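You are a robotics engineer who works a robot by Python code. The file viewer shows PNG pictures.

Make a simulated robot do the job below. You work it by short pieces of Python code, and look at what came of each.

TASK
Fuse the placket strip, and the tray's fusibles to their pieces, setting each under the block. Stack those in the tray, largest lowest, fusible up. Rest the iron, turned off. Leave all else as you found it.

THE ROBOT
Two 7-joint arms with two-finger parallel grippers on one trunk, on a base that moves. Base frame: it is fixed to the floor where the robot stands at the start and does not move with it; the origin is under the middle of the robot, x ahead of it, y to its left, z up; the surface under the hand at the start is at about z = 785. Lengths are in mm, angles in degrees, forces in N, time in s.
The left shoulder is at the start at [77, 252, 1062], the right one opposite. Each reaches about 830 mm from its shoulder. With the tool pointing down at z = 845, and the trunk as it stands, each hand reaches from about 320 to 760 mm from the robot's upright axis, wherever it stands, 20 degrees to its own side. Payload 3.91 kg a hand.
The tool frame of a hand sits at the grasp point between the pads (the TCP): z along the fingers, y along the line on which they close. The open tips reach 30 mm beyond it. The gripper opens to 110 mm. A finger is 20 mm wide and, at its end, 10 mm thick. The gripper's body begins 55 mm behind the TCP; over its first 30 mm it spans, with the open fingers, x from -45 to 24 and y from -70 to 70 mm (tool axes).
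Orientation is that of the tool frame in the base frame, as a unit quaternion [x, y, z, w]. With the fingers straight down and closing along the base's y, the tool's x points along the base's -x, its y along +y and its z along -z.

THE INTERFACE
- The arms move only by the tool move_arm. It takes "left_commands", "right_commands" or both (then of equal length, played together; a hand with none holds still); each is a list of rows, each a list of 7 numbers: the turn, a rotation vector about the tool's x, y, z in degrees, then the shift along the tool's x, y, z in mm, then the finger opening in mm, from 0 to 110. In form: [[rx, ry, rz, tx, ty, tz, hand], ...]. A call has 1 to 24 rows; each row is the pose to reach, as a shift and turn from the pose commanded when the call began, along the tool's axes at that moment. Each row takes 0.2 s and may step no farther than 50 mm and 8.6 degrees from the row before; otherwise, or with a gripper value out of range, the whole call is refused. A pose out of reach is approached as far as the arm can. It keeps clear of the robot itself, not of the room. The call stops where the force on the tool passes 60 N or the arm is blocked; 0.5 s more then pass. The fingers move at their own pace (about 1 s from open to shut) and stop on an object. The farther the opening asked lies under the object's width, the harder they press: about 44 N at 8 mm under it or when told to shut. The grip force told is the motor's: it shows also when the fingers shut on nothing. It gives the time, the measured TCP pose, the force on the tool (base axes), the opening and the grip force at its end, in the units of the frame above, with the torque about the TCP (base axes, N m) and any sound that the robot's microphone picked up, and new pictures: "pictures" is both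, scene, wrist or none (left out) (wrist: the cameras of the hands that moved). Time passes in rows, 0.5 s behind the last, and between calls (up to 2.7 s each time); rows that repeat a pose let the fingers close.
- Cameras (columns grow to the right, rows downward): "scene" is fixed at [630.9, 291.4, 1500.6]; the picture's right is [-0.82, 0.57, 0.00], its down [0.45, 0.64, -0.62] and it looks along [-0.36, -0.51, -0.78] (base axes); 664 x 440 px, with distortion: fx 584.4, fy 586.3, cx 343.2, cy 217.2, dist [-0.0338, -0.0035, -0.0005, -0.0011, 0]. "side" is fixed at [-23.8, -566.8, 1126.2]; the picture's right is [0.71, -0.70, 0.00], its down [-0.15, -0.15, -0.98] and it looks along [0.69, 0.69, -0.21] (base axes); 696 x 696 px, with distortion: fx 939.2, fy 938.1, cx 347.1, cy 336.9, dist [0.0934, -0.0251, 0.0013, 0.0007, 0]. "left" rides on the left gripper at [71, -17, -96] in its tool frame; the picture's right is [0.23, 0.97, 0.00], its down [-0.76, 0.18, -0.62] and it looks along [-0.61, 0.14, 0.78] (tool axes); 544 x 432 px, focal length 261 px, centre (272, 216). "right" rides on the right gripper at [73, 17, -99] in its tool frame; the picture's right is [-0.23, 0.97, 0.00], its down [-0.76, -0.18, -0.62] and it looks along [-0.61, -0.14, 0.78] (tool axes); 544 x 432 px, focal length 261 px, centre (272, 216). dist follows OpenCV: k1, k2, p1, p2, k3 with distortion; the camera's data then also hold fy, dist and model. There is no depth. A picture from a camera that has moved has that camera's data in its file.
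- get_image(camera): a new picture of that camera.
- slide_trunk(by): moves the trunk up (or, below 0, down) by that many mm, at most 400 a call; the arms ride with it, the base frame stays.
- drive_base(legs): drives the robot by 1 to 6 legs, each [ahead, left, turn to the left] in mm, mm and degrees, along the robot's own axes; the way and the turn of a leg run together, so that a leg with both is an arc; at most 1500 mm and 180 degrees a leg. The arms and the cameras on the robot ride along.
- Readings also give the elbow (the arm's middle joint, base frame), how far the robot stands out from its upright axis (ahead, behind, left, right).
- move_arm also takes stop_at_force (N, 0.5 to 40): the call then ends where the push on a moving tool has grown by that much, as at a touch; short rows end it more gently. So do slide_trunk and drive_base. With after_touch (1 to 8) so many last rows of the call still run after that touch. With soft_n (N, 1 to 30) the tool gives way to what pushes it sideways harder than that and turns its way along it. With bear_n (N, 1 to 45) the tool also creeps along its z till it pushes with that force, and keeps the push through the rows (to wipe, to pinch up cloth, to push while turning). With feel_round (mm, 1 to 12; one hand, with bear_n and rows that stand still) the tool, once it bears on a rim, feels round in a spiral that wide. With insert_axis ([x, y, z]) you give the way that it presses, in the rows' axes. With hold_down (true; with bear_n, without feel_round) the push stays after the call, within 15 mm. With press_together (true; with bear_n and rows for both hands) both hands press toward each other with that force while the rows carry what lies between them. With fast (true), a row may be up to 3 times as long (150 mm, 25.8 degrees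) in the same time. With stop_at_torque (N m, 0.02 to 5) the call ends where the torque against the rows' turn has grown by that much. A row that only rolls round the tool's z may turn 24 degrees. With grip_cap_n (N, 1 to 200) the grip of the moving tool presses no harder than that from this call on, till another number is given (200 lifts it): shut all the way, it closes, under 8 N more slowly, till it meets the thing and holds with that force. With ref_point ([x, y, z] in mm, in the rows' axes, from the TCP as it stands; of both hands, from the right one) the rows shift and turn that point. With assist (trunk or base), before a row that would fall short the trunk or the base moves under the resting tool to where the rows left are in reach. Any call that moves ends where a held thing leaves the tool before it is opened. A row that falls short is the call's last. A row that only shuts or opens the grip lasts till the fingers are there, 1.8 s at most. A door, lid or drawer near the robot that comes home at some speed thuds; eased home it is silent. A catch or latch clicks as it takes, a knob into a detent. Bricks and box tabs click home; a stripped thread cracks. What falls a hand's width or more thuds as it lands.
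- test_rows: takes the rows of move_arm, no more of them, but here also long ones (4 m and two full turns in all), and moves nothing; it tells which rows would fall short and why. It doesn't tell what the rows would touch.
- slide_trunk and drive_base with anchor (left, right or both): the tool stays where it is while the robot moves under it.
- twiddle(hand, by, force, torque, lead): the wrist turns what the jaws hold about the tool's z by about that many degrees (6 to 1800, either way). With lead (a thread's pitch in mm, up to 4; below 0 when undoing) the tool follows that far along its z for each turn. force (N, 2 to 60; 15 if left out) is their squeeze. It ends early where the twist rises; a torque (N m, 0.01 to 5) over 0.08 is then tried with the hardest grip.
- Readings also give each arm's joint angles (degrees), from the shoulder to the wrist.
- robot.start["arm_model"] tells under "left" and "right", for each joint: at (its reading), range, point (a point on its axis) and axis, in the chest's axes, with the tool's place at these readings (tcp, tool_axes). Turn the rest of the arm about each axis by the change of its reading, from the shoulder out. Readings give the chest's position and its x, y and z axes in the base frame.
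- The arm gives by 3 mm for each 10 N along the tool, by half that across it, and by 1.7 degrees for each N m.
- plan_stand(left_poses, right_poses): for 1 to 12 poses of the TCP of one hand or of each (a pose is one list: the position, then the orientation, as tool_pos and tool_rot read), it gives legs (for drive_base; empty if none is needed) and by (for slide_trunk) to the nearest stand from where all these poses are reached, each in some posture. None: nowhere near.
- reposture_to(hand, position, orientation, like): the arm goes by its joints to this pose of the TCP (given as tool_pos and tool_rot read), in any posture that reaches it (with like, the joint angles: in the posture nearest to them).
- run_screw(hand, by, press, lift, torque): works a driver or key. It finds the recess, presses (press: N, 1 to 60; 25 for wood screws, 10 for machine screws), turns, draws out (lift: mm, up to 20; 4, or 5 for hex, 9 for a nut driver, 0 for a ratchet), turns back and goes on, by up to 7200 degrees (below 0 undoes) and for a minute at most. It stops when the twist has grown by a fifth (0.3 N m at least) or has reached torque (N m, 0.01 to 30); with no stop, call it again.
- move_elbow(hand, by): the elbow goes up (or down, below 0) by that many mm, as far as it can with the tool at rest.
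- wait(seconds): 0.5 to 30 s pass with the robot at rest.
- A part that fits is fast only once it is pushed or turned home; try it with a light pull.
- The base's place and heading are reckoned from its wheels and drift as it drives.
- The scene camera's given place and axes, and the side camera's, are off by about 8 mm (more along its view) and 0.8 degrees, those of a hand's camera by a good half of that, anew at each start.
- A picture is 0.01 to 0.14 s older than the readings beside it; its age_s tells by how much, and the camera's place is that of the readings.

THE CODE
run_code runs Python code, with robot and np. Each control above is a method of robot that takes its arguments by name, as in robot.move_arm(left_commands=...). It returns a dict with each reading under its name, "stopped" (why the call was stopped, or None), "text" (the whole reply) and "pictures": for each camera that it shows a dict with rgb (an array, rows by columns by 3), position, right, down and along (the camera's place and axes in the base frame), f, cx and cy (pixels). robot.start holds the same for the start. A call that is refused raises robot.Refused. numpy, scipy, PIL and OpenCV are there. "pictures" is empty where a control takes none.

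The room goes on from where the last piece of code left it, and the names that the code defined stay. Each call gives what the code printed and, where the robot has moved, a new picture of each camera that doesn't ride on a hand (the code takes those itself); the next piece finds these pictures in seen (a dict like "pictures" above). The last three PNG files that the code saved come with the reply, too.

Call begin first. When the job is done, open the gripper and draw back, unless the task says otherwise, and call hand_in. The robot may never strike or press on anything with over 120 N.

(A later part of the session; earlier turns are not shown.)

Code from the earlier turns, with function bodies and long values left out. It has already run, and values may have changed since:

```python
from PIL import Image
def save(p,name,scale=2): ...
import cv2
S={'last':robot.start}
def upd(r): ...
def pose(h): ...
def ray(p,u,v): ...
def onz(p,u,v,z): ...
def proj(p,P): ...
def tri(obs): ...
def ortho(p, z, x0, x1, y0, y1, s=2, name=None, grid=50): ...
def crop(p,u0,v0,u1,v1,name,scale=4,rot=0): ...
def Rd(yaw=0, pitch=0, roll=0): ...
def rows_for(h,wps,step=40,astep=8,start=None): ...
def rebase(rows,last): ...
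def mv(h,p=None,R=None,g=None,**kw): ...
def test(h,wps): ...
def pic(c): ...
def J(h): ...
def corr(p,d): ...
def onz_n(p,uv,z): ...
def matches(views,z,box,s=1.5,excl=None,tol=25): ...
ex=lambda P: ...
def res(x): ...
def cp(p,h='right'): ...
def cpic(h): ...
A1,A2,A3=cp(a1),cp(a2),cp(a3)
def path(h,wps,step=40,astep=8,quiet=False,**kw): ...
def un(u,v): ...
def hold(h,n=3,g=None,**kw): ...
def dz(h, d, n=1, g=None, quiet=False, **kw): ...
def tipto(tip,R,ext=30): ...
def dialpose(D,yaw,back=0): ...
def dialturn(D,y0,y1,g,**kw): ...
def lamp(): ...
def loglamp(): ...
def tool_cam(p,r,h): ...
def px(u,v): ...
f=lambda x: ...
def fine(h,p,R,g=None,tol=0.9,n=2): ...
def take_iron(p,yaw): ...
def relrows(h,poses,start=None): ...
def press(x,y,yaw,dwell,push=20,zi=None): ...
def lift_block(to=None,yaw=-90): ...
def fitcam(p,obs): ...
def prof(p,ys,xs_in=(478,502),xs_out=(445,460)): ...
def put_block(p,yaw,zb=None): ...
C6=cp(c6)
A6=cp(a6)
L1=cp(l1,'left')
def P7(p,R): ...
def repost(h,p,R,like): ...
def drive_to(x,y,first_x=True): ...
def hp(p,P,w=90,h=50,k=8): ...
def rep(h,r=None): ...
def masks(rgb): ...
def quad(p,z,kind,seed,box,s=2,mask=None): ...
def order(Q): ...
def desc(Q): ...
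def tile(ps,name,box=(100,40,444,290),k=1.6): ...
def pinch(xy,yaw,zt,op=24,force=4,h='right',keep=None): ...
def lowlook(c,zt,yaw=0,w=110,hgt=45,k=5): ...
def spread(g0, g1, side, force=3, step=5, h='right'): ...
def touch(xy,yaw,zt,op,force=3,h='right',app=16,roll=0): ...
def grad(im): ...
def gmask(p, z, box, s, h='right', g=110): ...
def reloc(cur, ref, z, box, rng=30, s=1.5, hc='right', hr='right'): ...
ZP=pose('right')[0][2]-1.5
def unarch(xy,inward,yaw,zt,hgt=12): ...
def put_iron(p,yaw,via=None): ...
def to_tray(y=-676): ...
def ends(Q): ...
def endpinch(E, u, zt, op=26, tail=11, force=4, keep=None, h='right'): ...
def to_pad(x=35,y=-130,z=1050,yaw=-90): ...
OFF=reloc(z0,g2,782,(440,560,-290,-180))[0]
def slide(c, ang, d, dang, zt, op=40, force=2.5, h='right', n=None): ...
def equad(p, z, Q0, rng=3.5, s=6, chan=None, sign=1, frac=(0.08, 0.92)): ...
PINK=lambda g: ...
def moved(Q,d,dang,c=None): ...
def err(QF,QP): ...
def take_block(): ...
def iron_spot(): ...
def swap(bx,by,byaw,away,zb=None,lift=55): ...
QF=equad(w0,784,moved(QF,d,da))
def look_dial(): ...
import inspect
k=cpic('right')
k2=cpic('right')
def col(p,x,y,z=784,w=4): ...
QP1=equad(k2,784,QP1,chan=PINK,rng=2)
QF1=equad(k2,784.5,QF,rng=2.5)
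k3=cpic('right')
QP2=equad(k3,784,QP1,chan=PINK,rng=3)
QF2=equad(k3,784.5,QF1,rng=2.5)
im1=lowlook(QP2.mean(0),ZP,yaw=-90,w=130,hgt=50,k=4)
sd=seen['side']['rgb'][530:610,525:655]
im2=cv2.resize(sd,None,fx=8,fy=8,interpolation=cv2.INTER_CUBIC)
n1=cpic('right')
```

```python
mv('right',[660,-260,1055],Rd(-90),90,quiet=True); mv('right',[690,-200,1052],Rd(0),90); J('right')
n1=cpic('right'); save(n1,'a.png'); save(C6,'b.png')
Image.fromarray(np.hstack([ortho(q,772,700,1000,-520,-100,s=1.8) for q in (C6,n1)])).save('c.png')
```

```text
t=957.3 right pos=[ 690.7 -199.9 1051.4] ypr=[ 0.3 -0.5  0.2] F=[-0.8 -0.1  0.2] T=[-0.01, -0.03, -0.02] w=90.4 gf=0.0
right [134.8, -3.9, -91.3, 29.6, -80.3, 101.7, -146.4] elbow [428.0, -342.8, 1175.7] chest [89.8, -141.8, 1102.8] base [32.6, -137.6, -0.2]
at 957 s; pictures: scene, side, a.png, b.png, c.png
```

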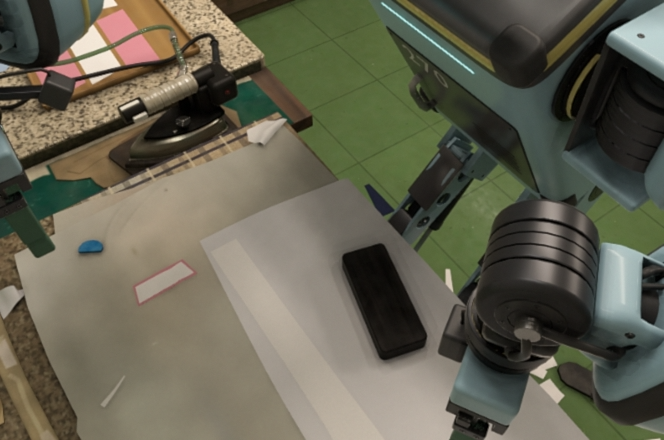

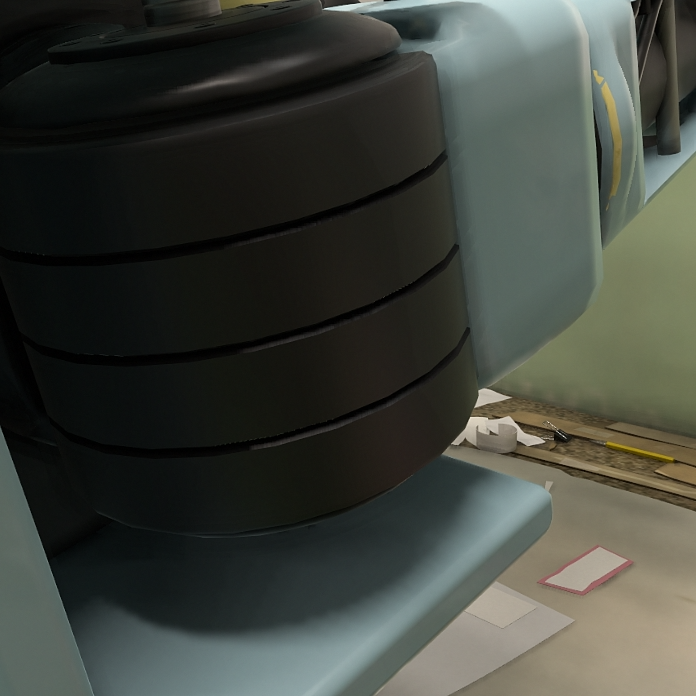

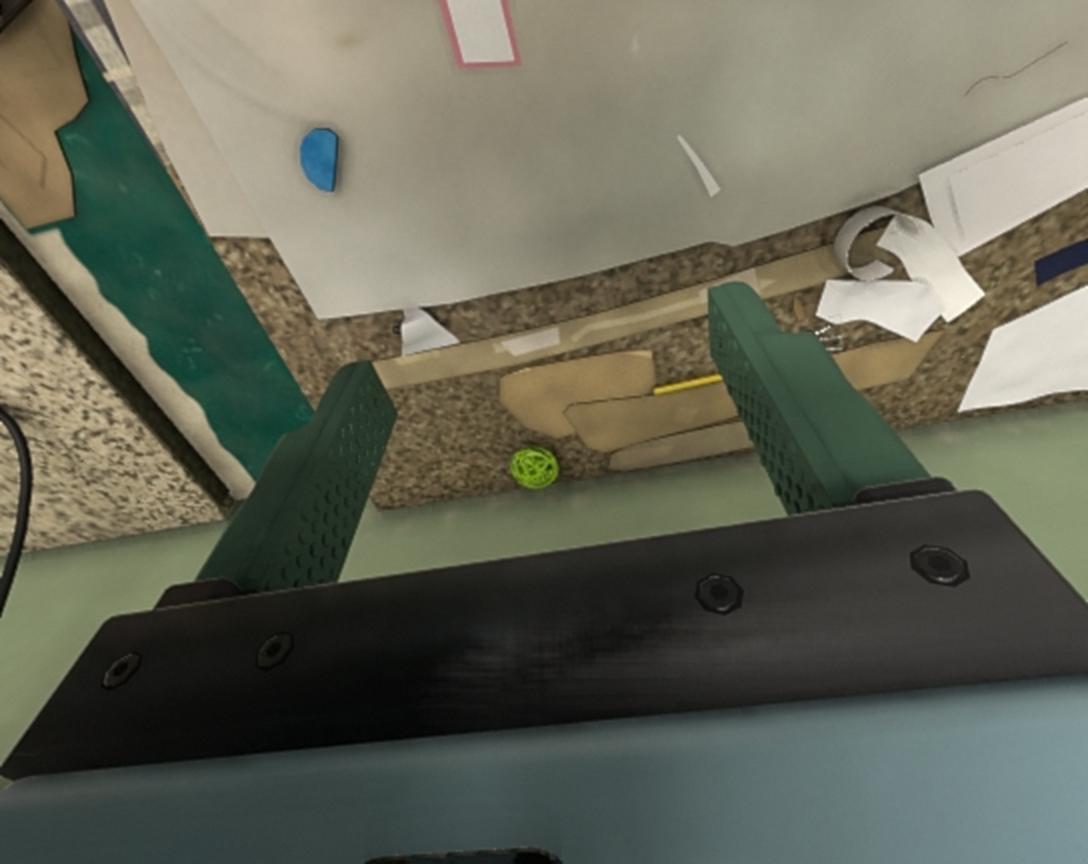

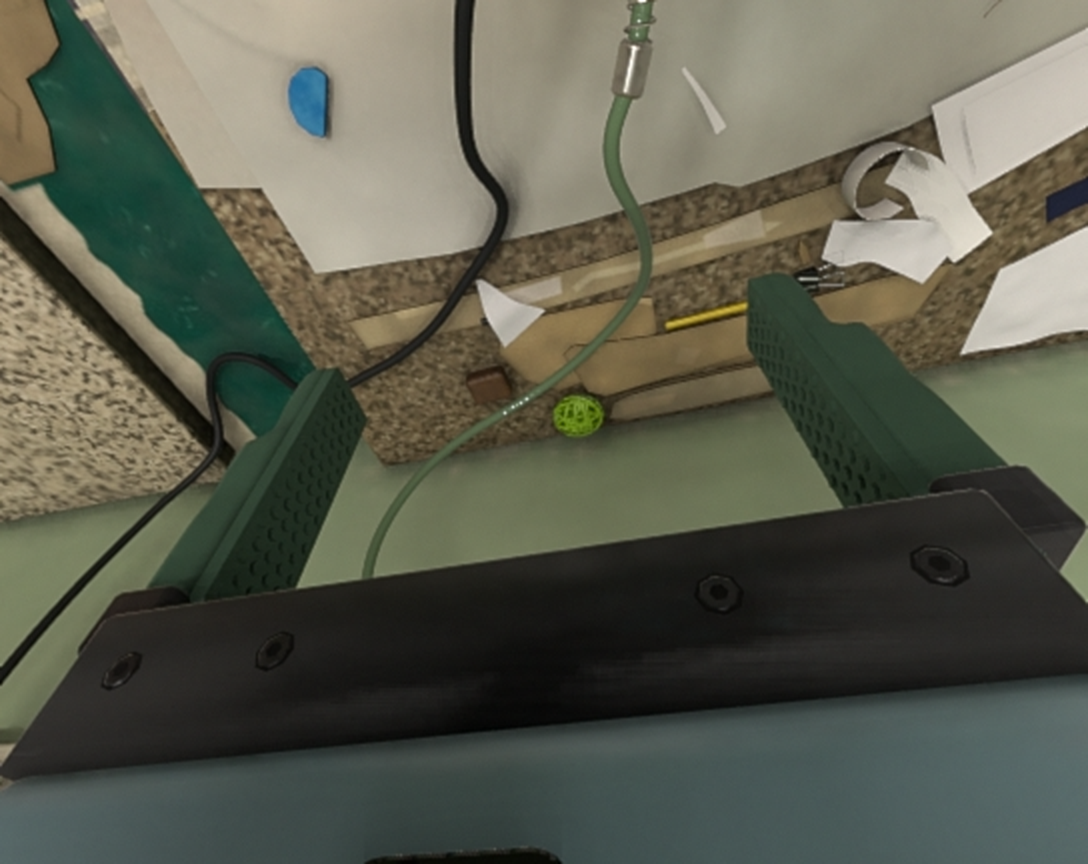

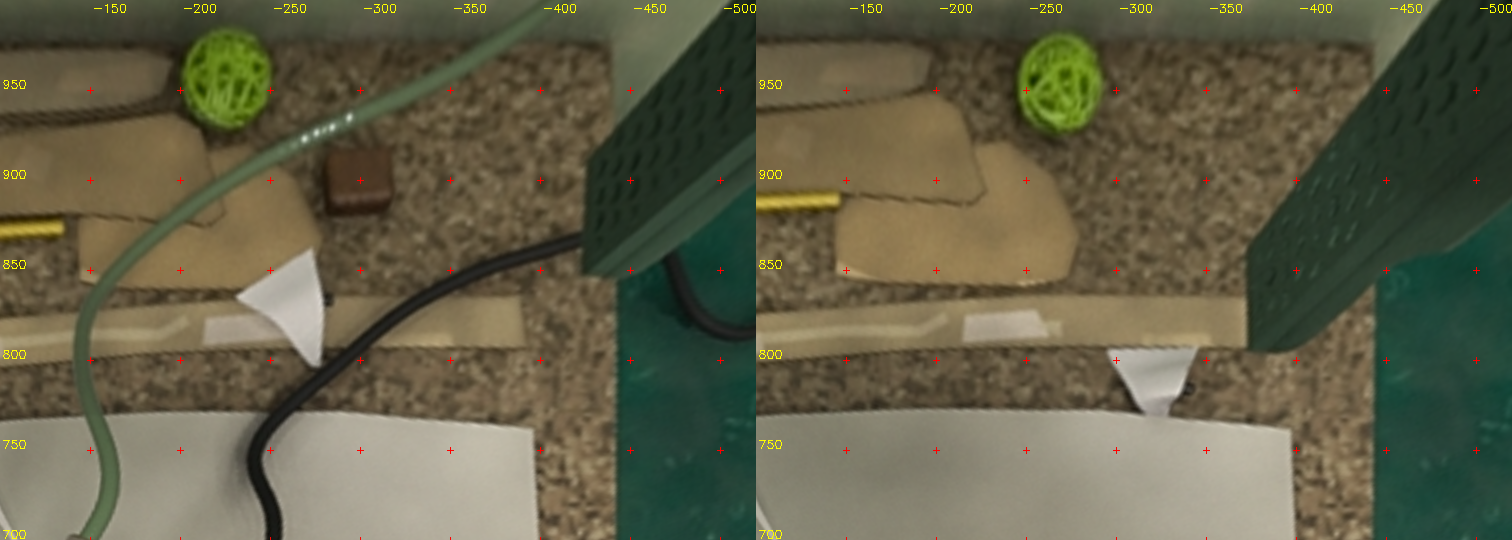

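```python
mv('right',[700,-390,1000],Rd(0),110); J('right')
n2=cpic('right'); save(n2,'a.png'); save(A6,'b.png')
ortho(n2,772,740,1000,-480,-200,s=3.5,name='c.png')
```

```text
t=958.8 right pos=[ 697.9 -390.3  998.9] ypr=[-0.1  0.3  0.2] F=[-0.2  0.1  0.5] T=[0.03, 0.0, -0.04] w=110.1 gf=0.0
right [132.9, 25.0, -96.7, 53.7, -80.1, 95.1, -151.7] elbow [413.9, -507.4, 1151.6] chest [90.6, -141.1, 1100.6] base [32.6, -137.6, -0.2]
at 959 s; pictures: scene, side, a.png, b.png, c.png
```

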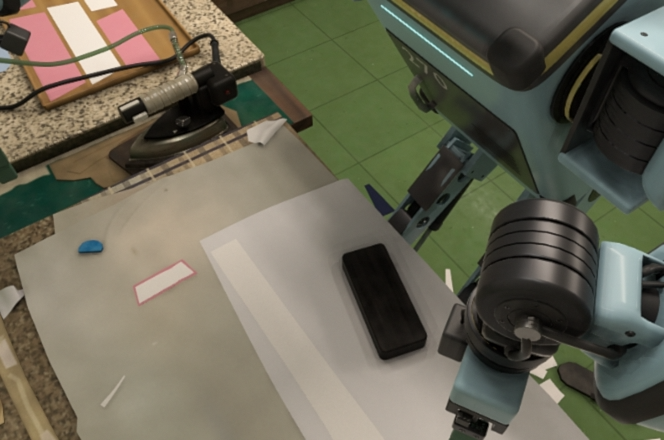

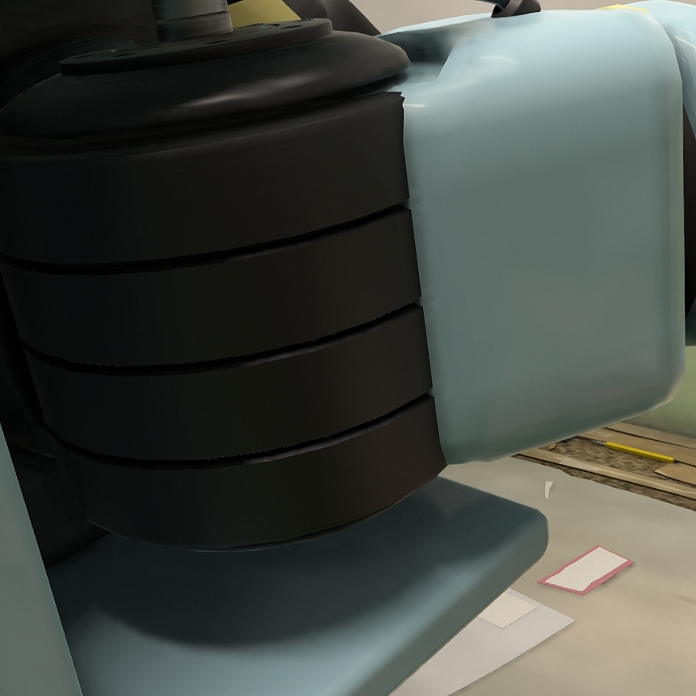

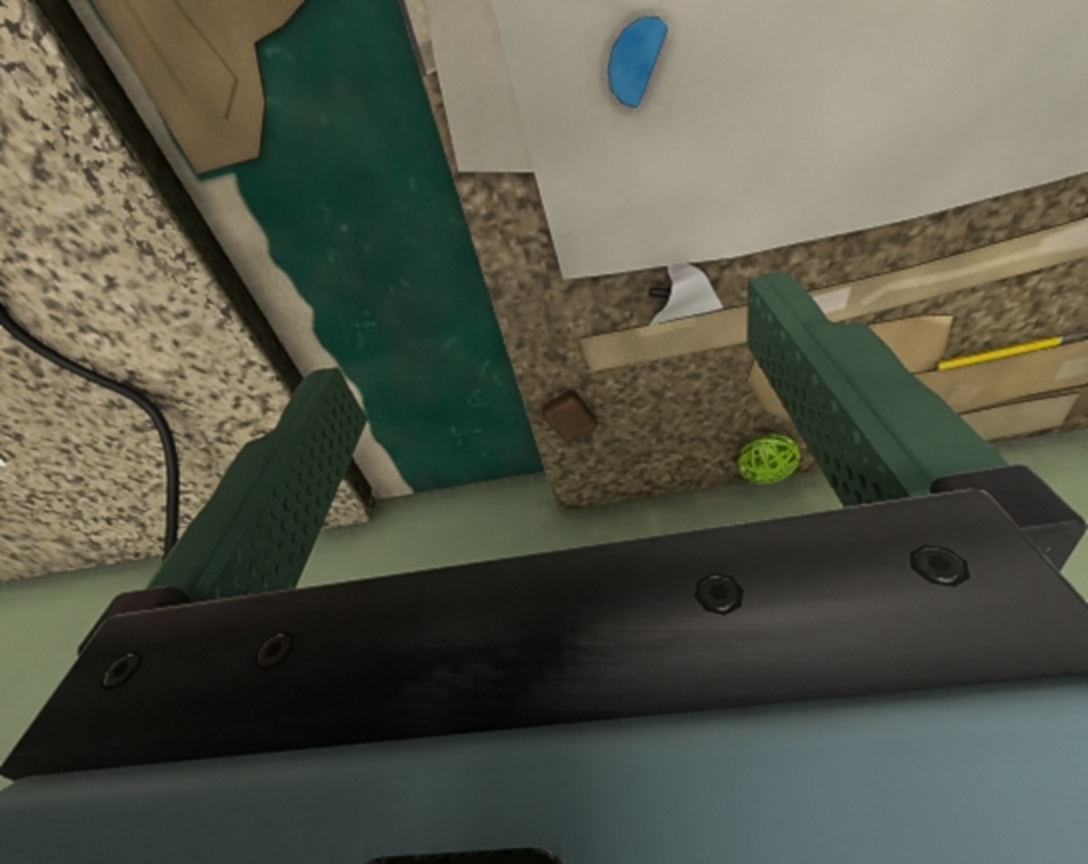

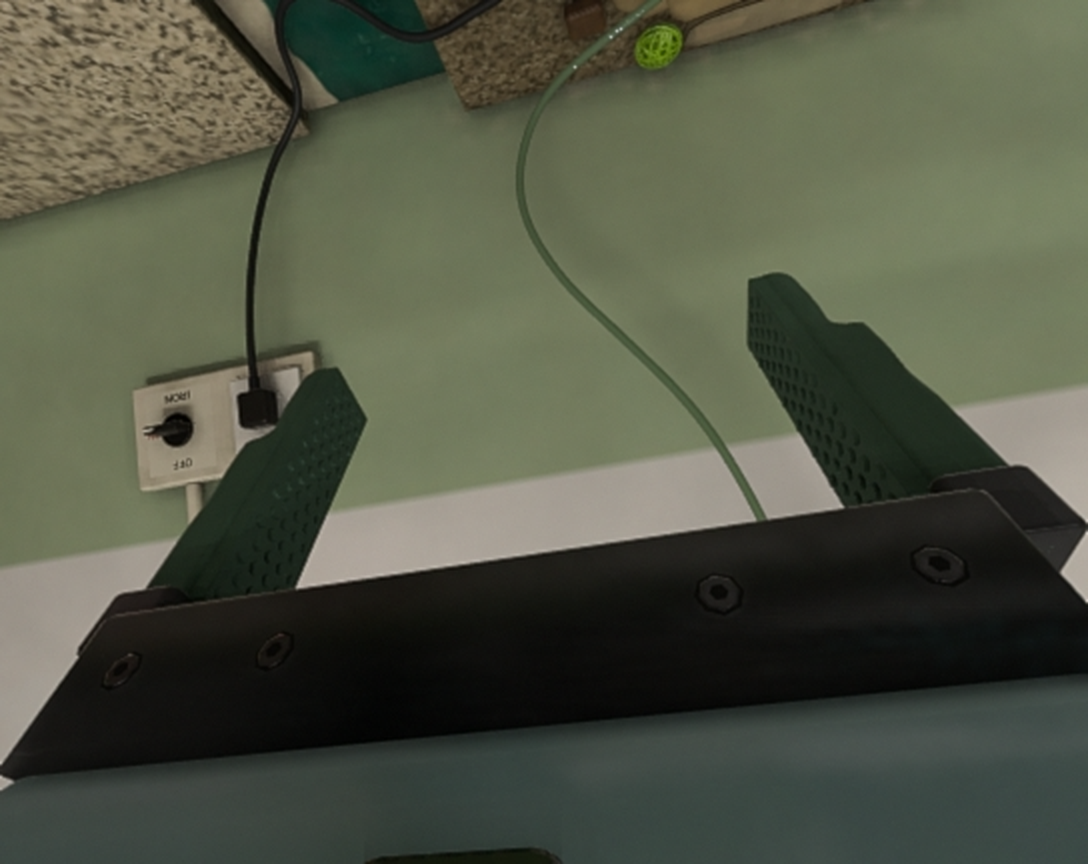

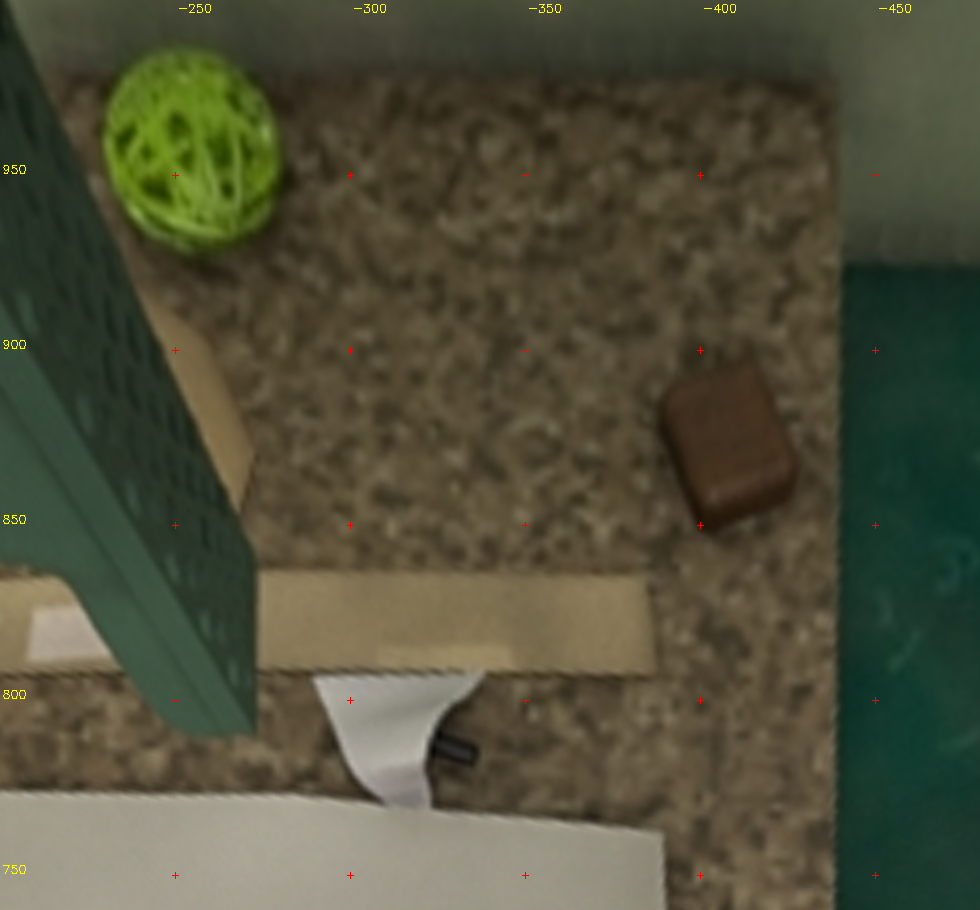

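```python
print(S['last']['text'])
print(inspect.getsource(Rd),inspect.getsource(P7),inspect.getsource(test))
for pit in (0,15,25,-15,-25):
    ps=[P7([866,-405,803],Rd(-20,pit)),P7([896,-294,803],Rd(20,pit))]
    r=robot.plan_stand(right_poses=ps); print(pit,r['text'][:200], Rd(0,pit).apply([0,0,1]))
def cr(p,P,w=26,k=9):
    u,v=proj(p,P)[0].astype(int); return cv2.resize(p['rgb'][max(v-w,0):v+w,u-w:u+w],(2*w*k,2*w*k),interpolation=cv2.INTER_CUBIC)
ims=[cr(C6,[896,-294,780],16,12),cr(A6,[896,-294,780],16,12),cr(n2,[866,-405,780],16,12)]
im=np.hstack(ims).astype(np.float32); Image.fromarray(np.clip(im*1.8,0,255).astype(np.uint8)).save('a.png')
```

```text
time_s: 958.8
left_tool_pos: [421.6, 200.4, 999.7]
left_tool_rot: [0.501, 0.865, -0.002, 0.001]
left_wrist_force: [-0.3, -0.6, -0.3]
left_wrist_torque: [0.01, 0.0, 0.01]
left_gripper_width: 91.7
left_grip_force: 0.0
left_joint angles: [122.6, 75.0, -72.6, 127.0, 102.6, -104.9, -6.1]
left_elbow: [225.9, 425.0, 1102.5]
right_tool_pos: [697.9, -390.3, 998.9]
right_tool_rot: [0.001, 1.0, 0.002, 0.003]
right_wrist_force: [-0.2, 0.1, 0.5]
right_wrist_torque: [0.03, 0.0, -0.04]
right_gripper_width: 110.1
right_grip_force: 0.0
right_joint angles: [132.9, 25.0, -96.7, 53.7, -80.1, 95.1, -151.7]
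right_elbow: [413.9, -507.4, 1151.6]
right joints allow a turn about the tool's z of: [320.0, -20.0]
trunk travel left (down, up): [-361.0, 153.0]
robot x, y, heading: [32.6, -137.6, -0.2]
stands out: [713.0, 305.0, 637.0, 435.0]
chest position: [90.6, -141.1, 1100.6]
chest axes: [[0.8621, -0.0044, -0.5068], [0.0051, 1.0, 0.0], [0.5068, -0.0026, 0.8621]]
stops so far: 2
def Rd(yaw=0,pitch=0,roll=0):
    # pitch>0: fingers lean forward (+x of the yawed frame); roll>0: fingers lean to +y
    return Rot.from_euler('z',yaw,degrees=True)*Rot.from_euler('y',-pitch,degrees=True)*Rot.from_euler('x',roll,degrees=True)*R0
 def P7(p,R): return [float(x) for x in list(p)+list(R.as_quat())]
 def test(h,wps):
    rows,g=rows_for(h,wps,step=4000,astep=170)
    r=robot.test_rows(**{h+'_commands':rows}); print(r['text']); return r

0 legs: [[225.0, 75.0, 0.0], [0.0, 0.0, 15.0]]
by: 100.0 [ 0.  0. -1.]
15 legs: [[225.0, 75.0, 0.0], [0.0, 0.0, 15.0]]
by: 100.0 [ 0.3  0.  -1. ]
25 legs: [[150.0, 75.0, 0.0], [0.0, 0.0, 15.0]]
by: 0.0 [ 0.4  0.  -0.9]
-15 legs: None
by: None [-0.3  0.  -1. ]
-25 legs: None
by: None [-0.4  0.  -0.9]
at 959 s; pictures: scene, side, a.png
```

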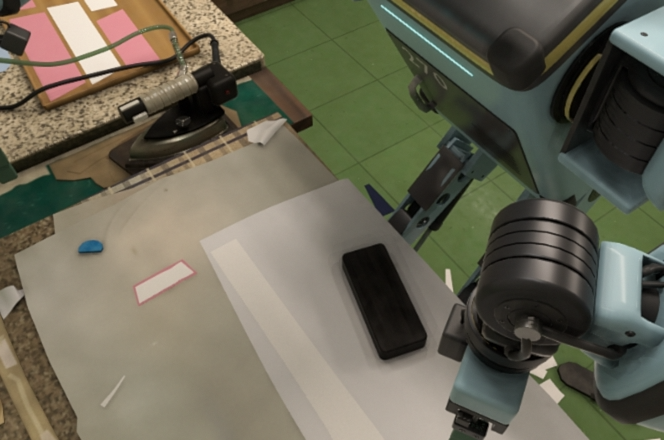

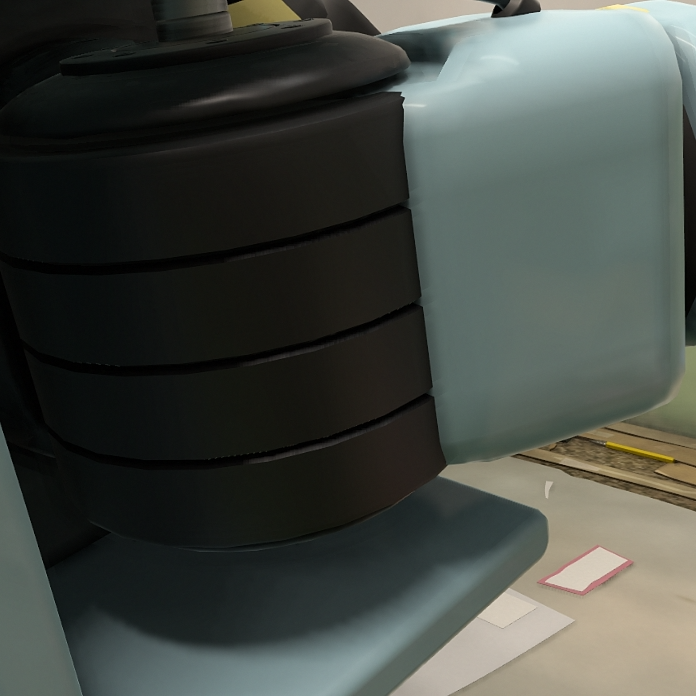

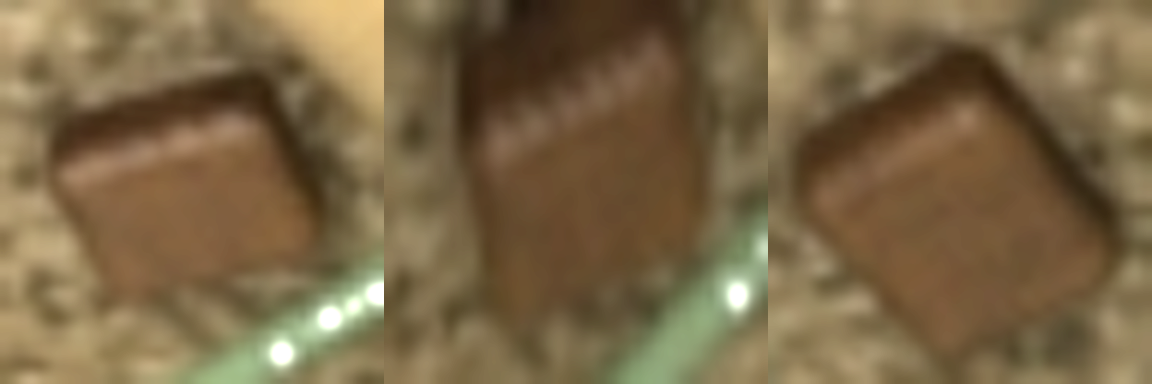

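```python
mv('right',[560,-330,1080],Rd(-15,45),110); n3=cpic('right'); save(n3,'a.png')
mv('left',[400,300,960],Rd(-125,25),110); n4=cpic('left'); save(n4,'b.png'); J('left')
```

```text
t=960.5 right pos=[ 559.8 -330.3 1081.4] ypr=[-14.9  45.1  -0.2] F=[-0.3  0.  -0.6] T=[-0.01, -0.01, 0.0] w=110.1 gf=0.1
t=962.8 left pos=[399.3 300.6 959.4] ypr=[-125.    25.     0.2] F=[-0.6  0.3  0.2] T=[0.03, 0.01, -0.03] w=109.7 gf=0.1
left [110.3, 88.6, -72.1, 108.1, 116.8, -103.0, -100.6] elbow [151.6, 444.3, 1091.6] chest [91.1, -142.9, 1099.7] base [32.6, -137.6, -0.2]
at 963 s; pictures: scene, side, a.png, b.png
```

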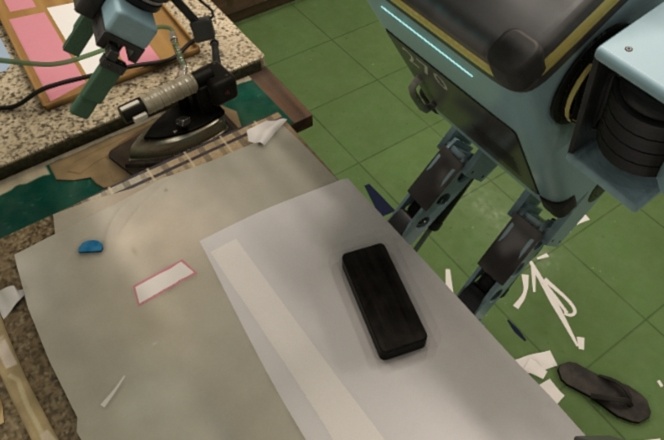

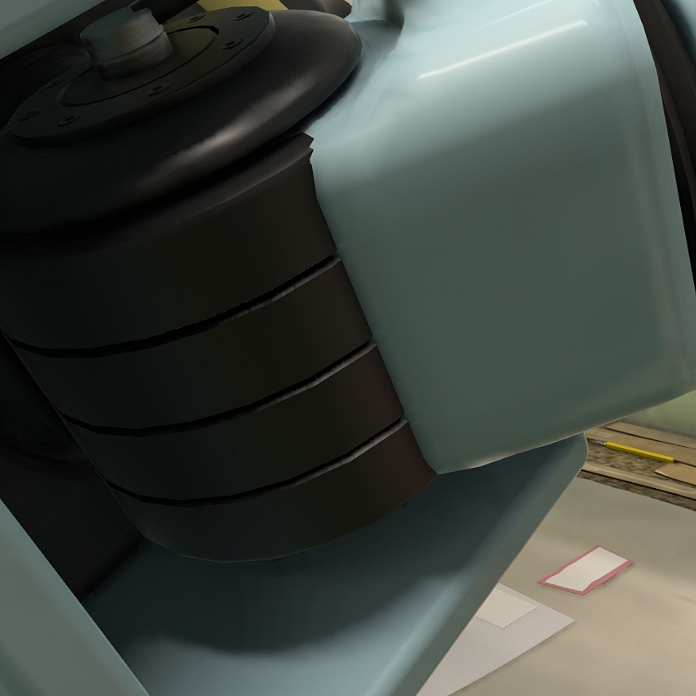

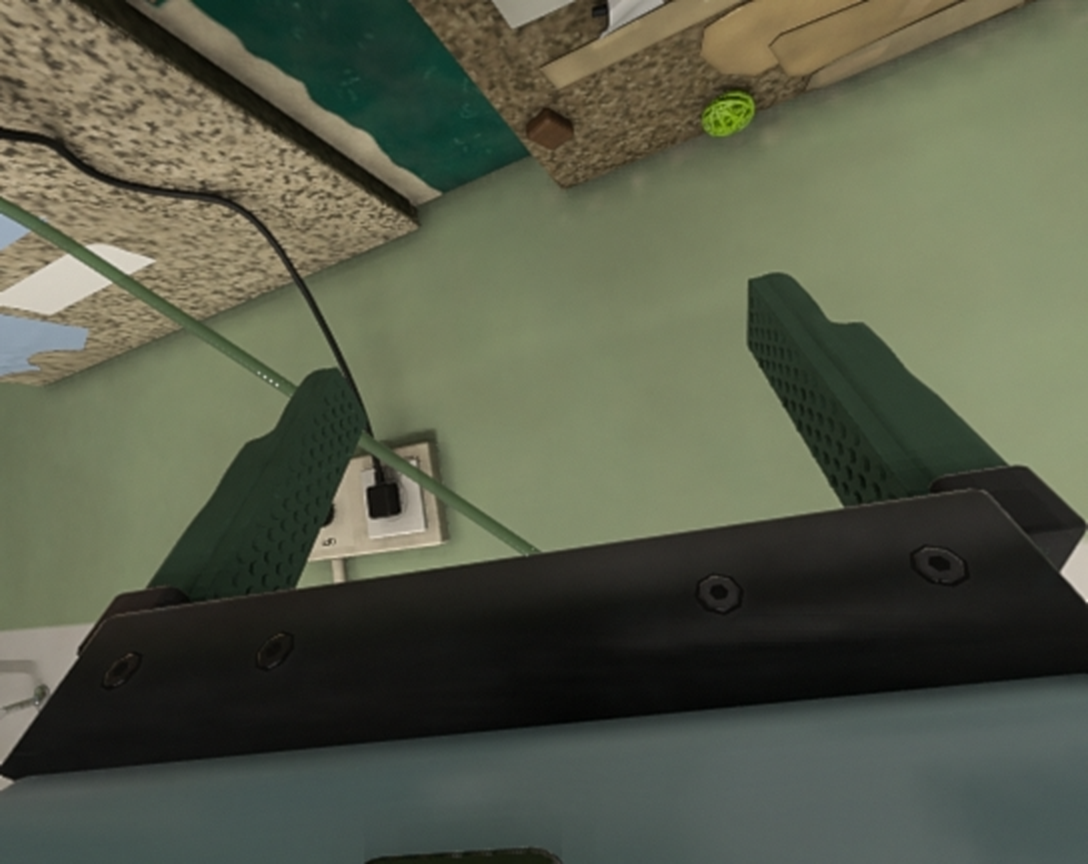

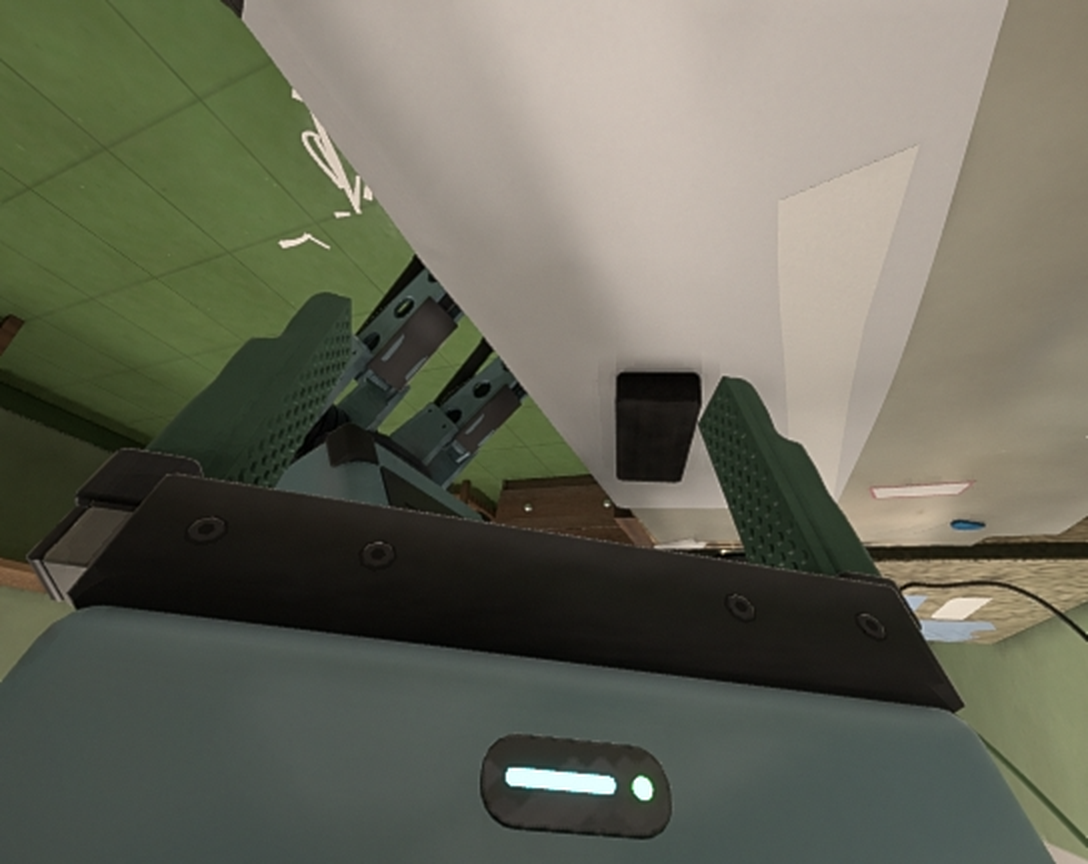

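```python
mv('left',[380,200,1010],Rd(-60),60,quiet=True)
mv('right',[520,-350,1000],Rd(0,10),60,quiet=True)
t=S['last']['time_s']; drive_to(130,-78,first_x=False); print(S['last']['time_s']-t); t=S['last']['time_s']
if not S['last']['stopped']:
    drive_to(205,-78); print(S['last']['time_s']-t)
print(S['last']['stands out'],pose('right')[0],pose('left')[0])
for pit in (0,10,20,30):
    print(pit); test('right',[([866,-405,900],Rd(20,pit)),([866,-405,803],Rd(20,pit)),([896,-294,803],Rd(0,pit))])
```

```text
base [134.3, -84.2, -0.3] None
2.2000000000000455
base [202.0, -74.6, -0.5] None
1.8999999999999773
[521.0, 304.0, 644.0, 543.0] [ 688.4 -287.  1001.9] [ 549.1  262.9 1009.1]
0
right hand would fall short: row 1, 2 (row 1: joint 7 at its end (1 is at the shoulder); short by 18.0 mm and 2.0 degrees; another posture of the arm reaches the last pose; with assist the robot looks for a place from which the rows are in reach)
10
right hand would fall short: row 1, 2 (row 1: joint 7 at its end (1 is at the shoulder); short by 3.0 mm and 1.0 degrees; another posture of the arm reaches the last pose; with assist the robot looks for a place from which the rows are in reach)
20
every row is in reach
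30
every row is in reach
at 971 s; pictures: scene, side
```

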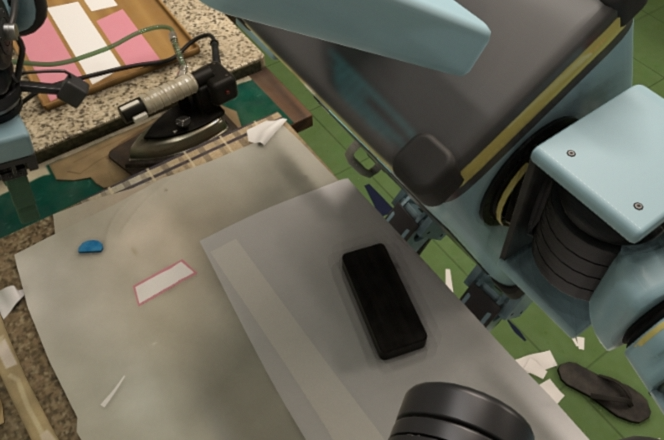

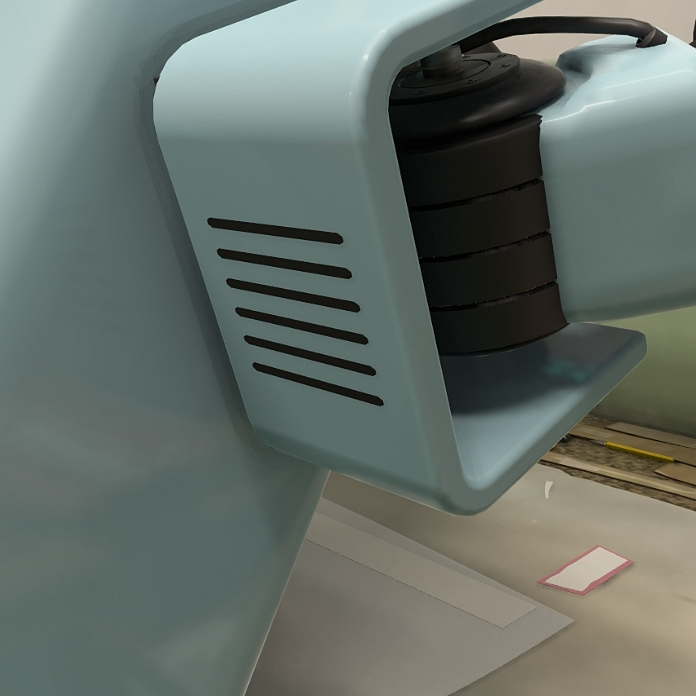

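```python
mv('right',[790,-350,900],Rd(-10,0),100); m1=cpic('right')
mv('right',[860,-400,880],Rd(-70,0),90); m2=cpic('right'); J('right')
o,sc=reloc(m1,C6,772,(760,960,-380,-280)); print('off',o,sc)
print(reloc(m1,n2,772,(800,960,-430,-300)),reloc(m2,n2,772,(800,960,-430,-300)))
Image.fromarray(np.clip(np.hstack([ortho(q,784,830,910,-445,-365,s=6,grid=10) for q in (m1,m2)]+[ortho(C6,784,855,935,-335,-255,s=6,grid=10)]).astype(float)*1.6,0,255).astype(np.uint8)).save('a.png'); save(m1,'b.png')
```

```text
t=971.8 right pos=[ 789.1 -349.3  899. ] ypr=[-9.8 -0.1 -0. ] F=[ 0.4 -0.4 -0.9] T=[0.01, -0.01, -0.04] w=100.2 gf=0.0
t=974.1 right pos=[ 861.5 -400.3  882.2] ypr=[-70.    0.1   0.3] F=[-0.7 -0.2  0.4] T=[0.01, -0.01, -0.05] w=89.8 gf=0.1
right [123.9, 33.0, -102.9, 56.8, -81.5, 82.5, -87.4] elbow [566.6, -489.6, 1107.7] chest [257.6, -77.9, 1103.8] base [202.1, -74.6, -0.5]
off [-2.  -0.7] 0.3749648630619049
(array([-2.7, -4. ]), 0.7143643498420715) (array([-5.3, -3.3]), 0.5909608602523804)
at 974 s; pictures: scene, side, a.png, b.png
```

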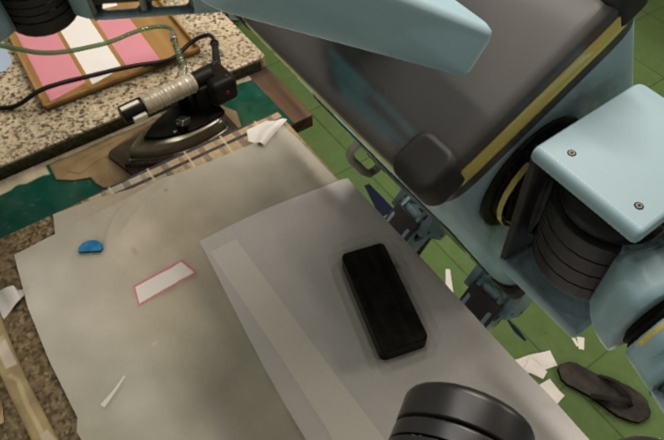

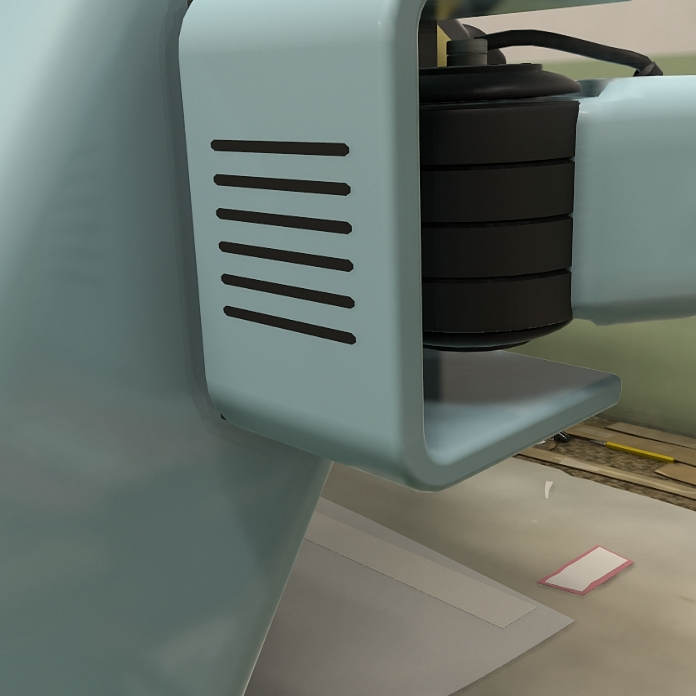

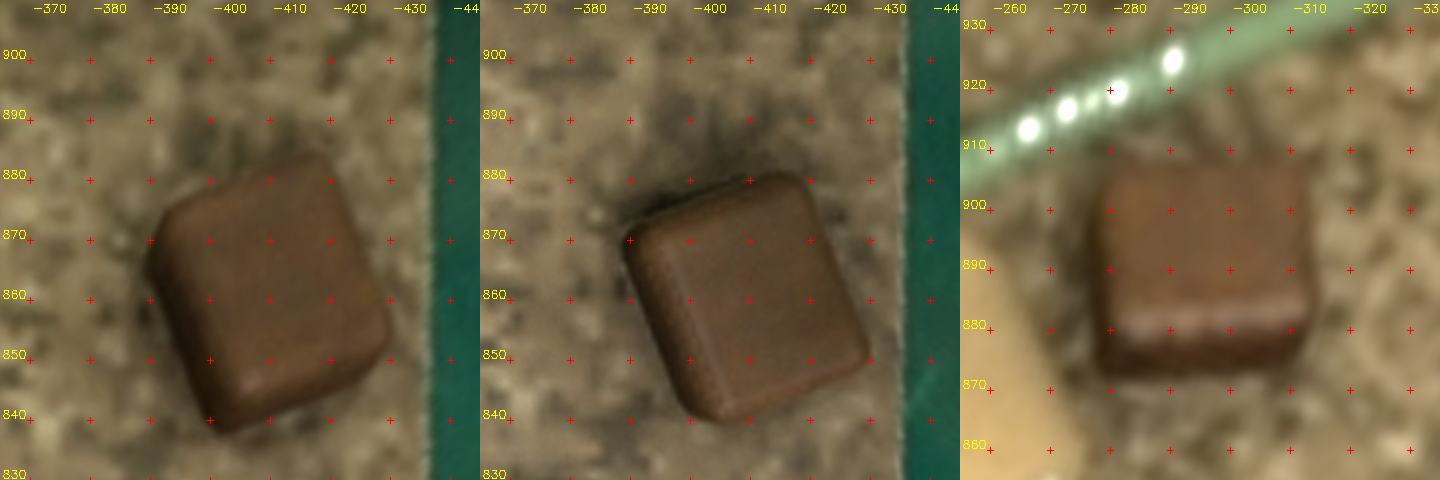

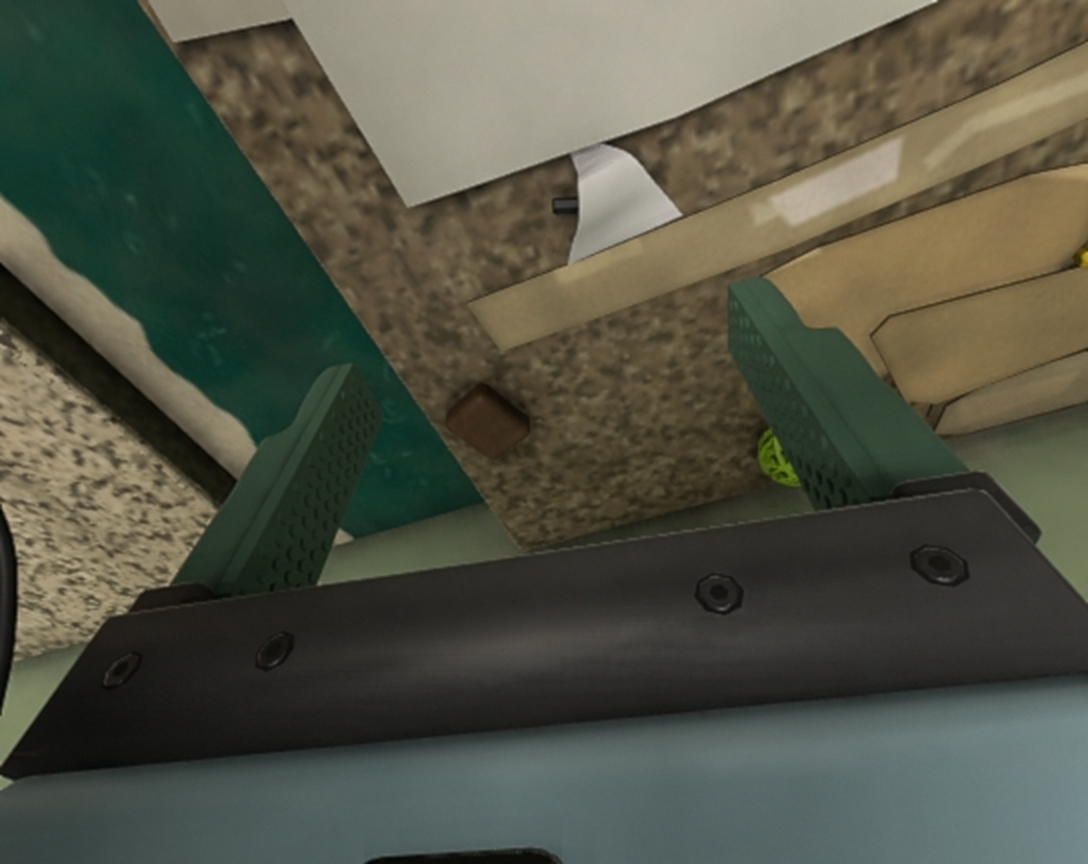

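```python
c=np.array([861.,-411.,805.]); R=Rd(-69)
mv('right',c+[0,0,30],R,56,quiet=True); fine('right',c+[0,0,30],R)
r=mv('right',c,R,56,step=6,stop_at_force=3)
r=hold('right',3,0,grip_cap_n=15); zb_=pose('right')[0][2]
dz('right',35,3); m3=cpic('right')
t=np.array([893.,-297.,zb_]); R=Rd(0)
r=mv('right',t+[0,0,35],R,0,step=15,astep=6)
if not r['bad']:
    mv('right',t+[0,0,8],R,0,step=10,quiet=True); fine('right',t+[0,0,8],R); m4=cpic('right'); save(m4,'a.png')
print(pose('right')[0])
```

```text
t=978.3 right pos=[ 861.1 -409.5  810.8] ypr=[-69.1  -0.1  -0.1] F=[-0.5  0.3  1.2] T=[0.01, -0.02, 0.01] w=56.4 gf=0.1
   >> stopped in row 6 (right hand): the force on the tool changed by as much as was asked; the commanded pose now lies on the row's line, as far along as the tool got
t=980.5 right pos=[ 861.1 -409.5  810.8] ypr=[-69.1  -0.1  -0.1] F=[ 0.9 -0.7 -0.7] T=[0.01, 0.01, 0.02] w=35.3 gf=12.8
t=981.5 right pos=[ 861.1 -411.3  845.4] ypr=[-69.1  -0.1  -0.1] F=[ 0.  -0.4 -1. ] T=[0.0, 0.01, -0.01] w=35.3 gf=13.2
t=984.3 right pos=[ 892.  -295.3  845.5] ypr=[ 0.5 -0.  -0.1] F=[-0.4  0.4 -0.1] T=[-0.02, -0.03, 0.01] w=35.3 gf=12.8
[ 892.3 -297.   818.5]
at 985 s; pictures: scene, side, a.png
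```

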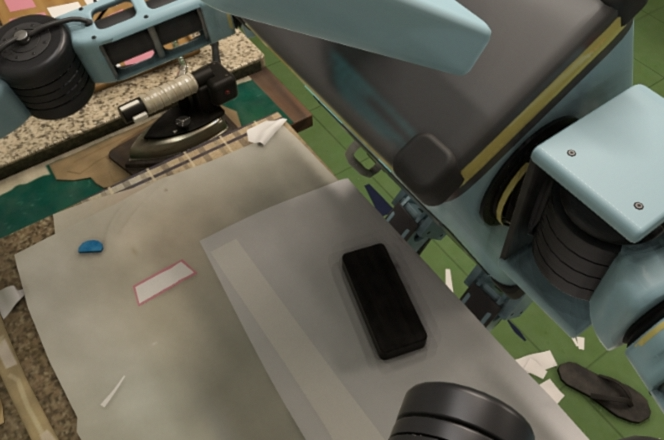

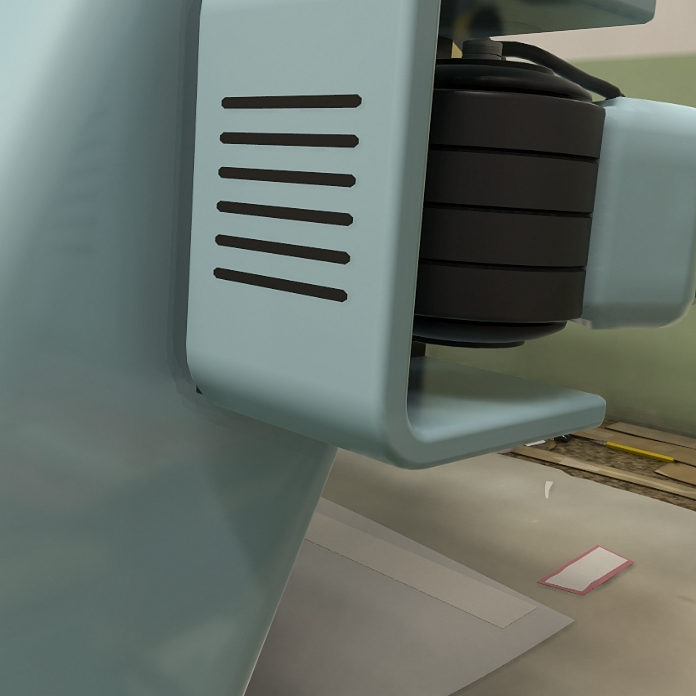

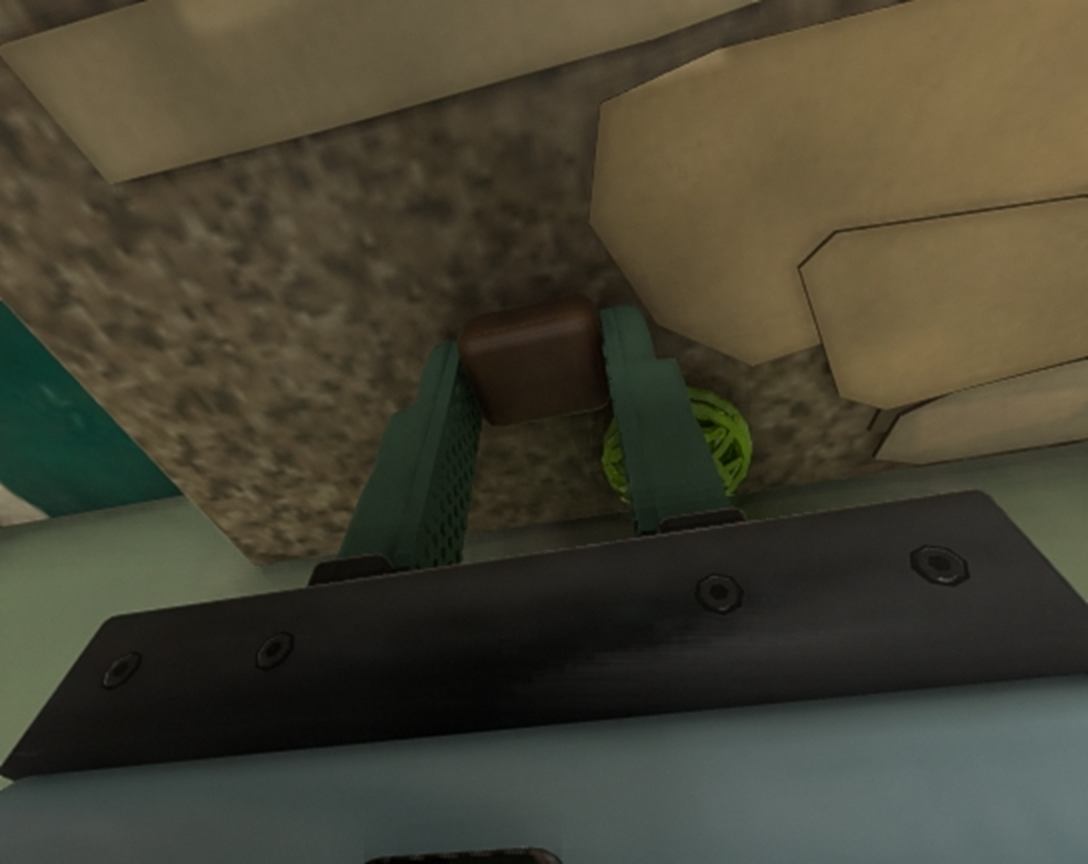

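```python
r=dz('right',-8.5,4,stop_at_force=2.5)
hold('right',2,46); dz('right',50,3,quiet=True)
mv('right',[880,-290,885],Rd(0),110,quiet=True); m5=cpic('right')
mv('right',[800,-315,870],Rd(0),100,quiet=True); m6=cpic('right')
mv('right',[790,-315,870],Rd(-90),100,quiet=True); m7=cpic('right')
mv('right',[790,-315,870],Rd(-170),100,quiet=True); m8=cpic('right')
save(m5,'b.png')
Image.fromarray(np.clip(np.hstack([ortho(q,781,745,835,-360,-270,s=5,grid=10) for q in (m6,m7,m8)]).astype(float)*1.3,0,255).astype(np.uint8)).save('a.png')
Image.fromarray(np.clip(np.hstack([ortho(q,781,775,865,-300,-210,s=5,grid=10) for q in (C6,A1,L1)]).astype(float)*1.1,0,255).astype(np.uint8)).save('c.png')
```

```text
t=986.5 right pos=[ 893.1 -296.4  809.8] ypr=[-0.2  0.  -0.1] F=[ 0.1  0.2 -0.1] T=[0.01, -0.03, 0.01] w=35.3 gf=12.6
t=987.3 right pos=[ 893.1 -296.6  809.8] ypr=[-0.2  0.  -0.1] F=[0.7 0.4 0.3] T=[-0.04, -0.01, 0.0] w=46.1 gf=0.0
at 996 s; pictures: scene, side, b.png, a.png, c.png
```

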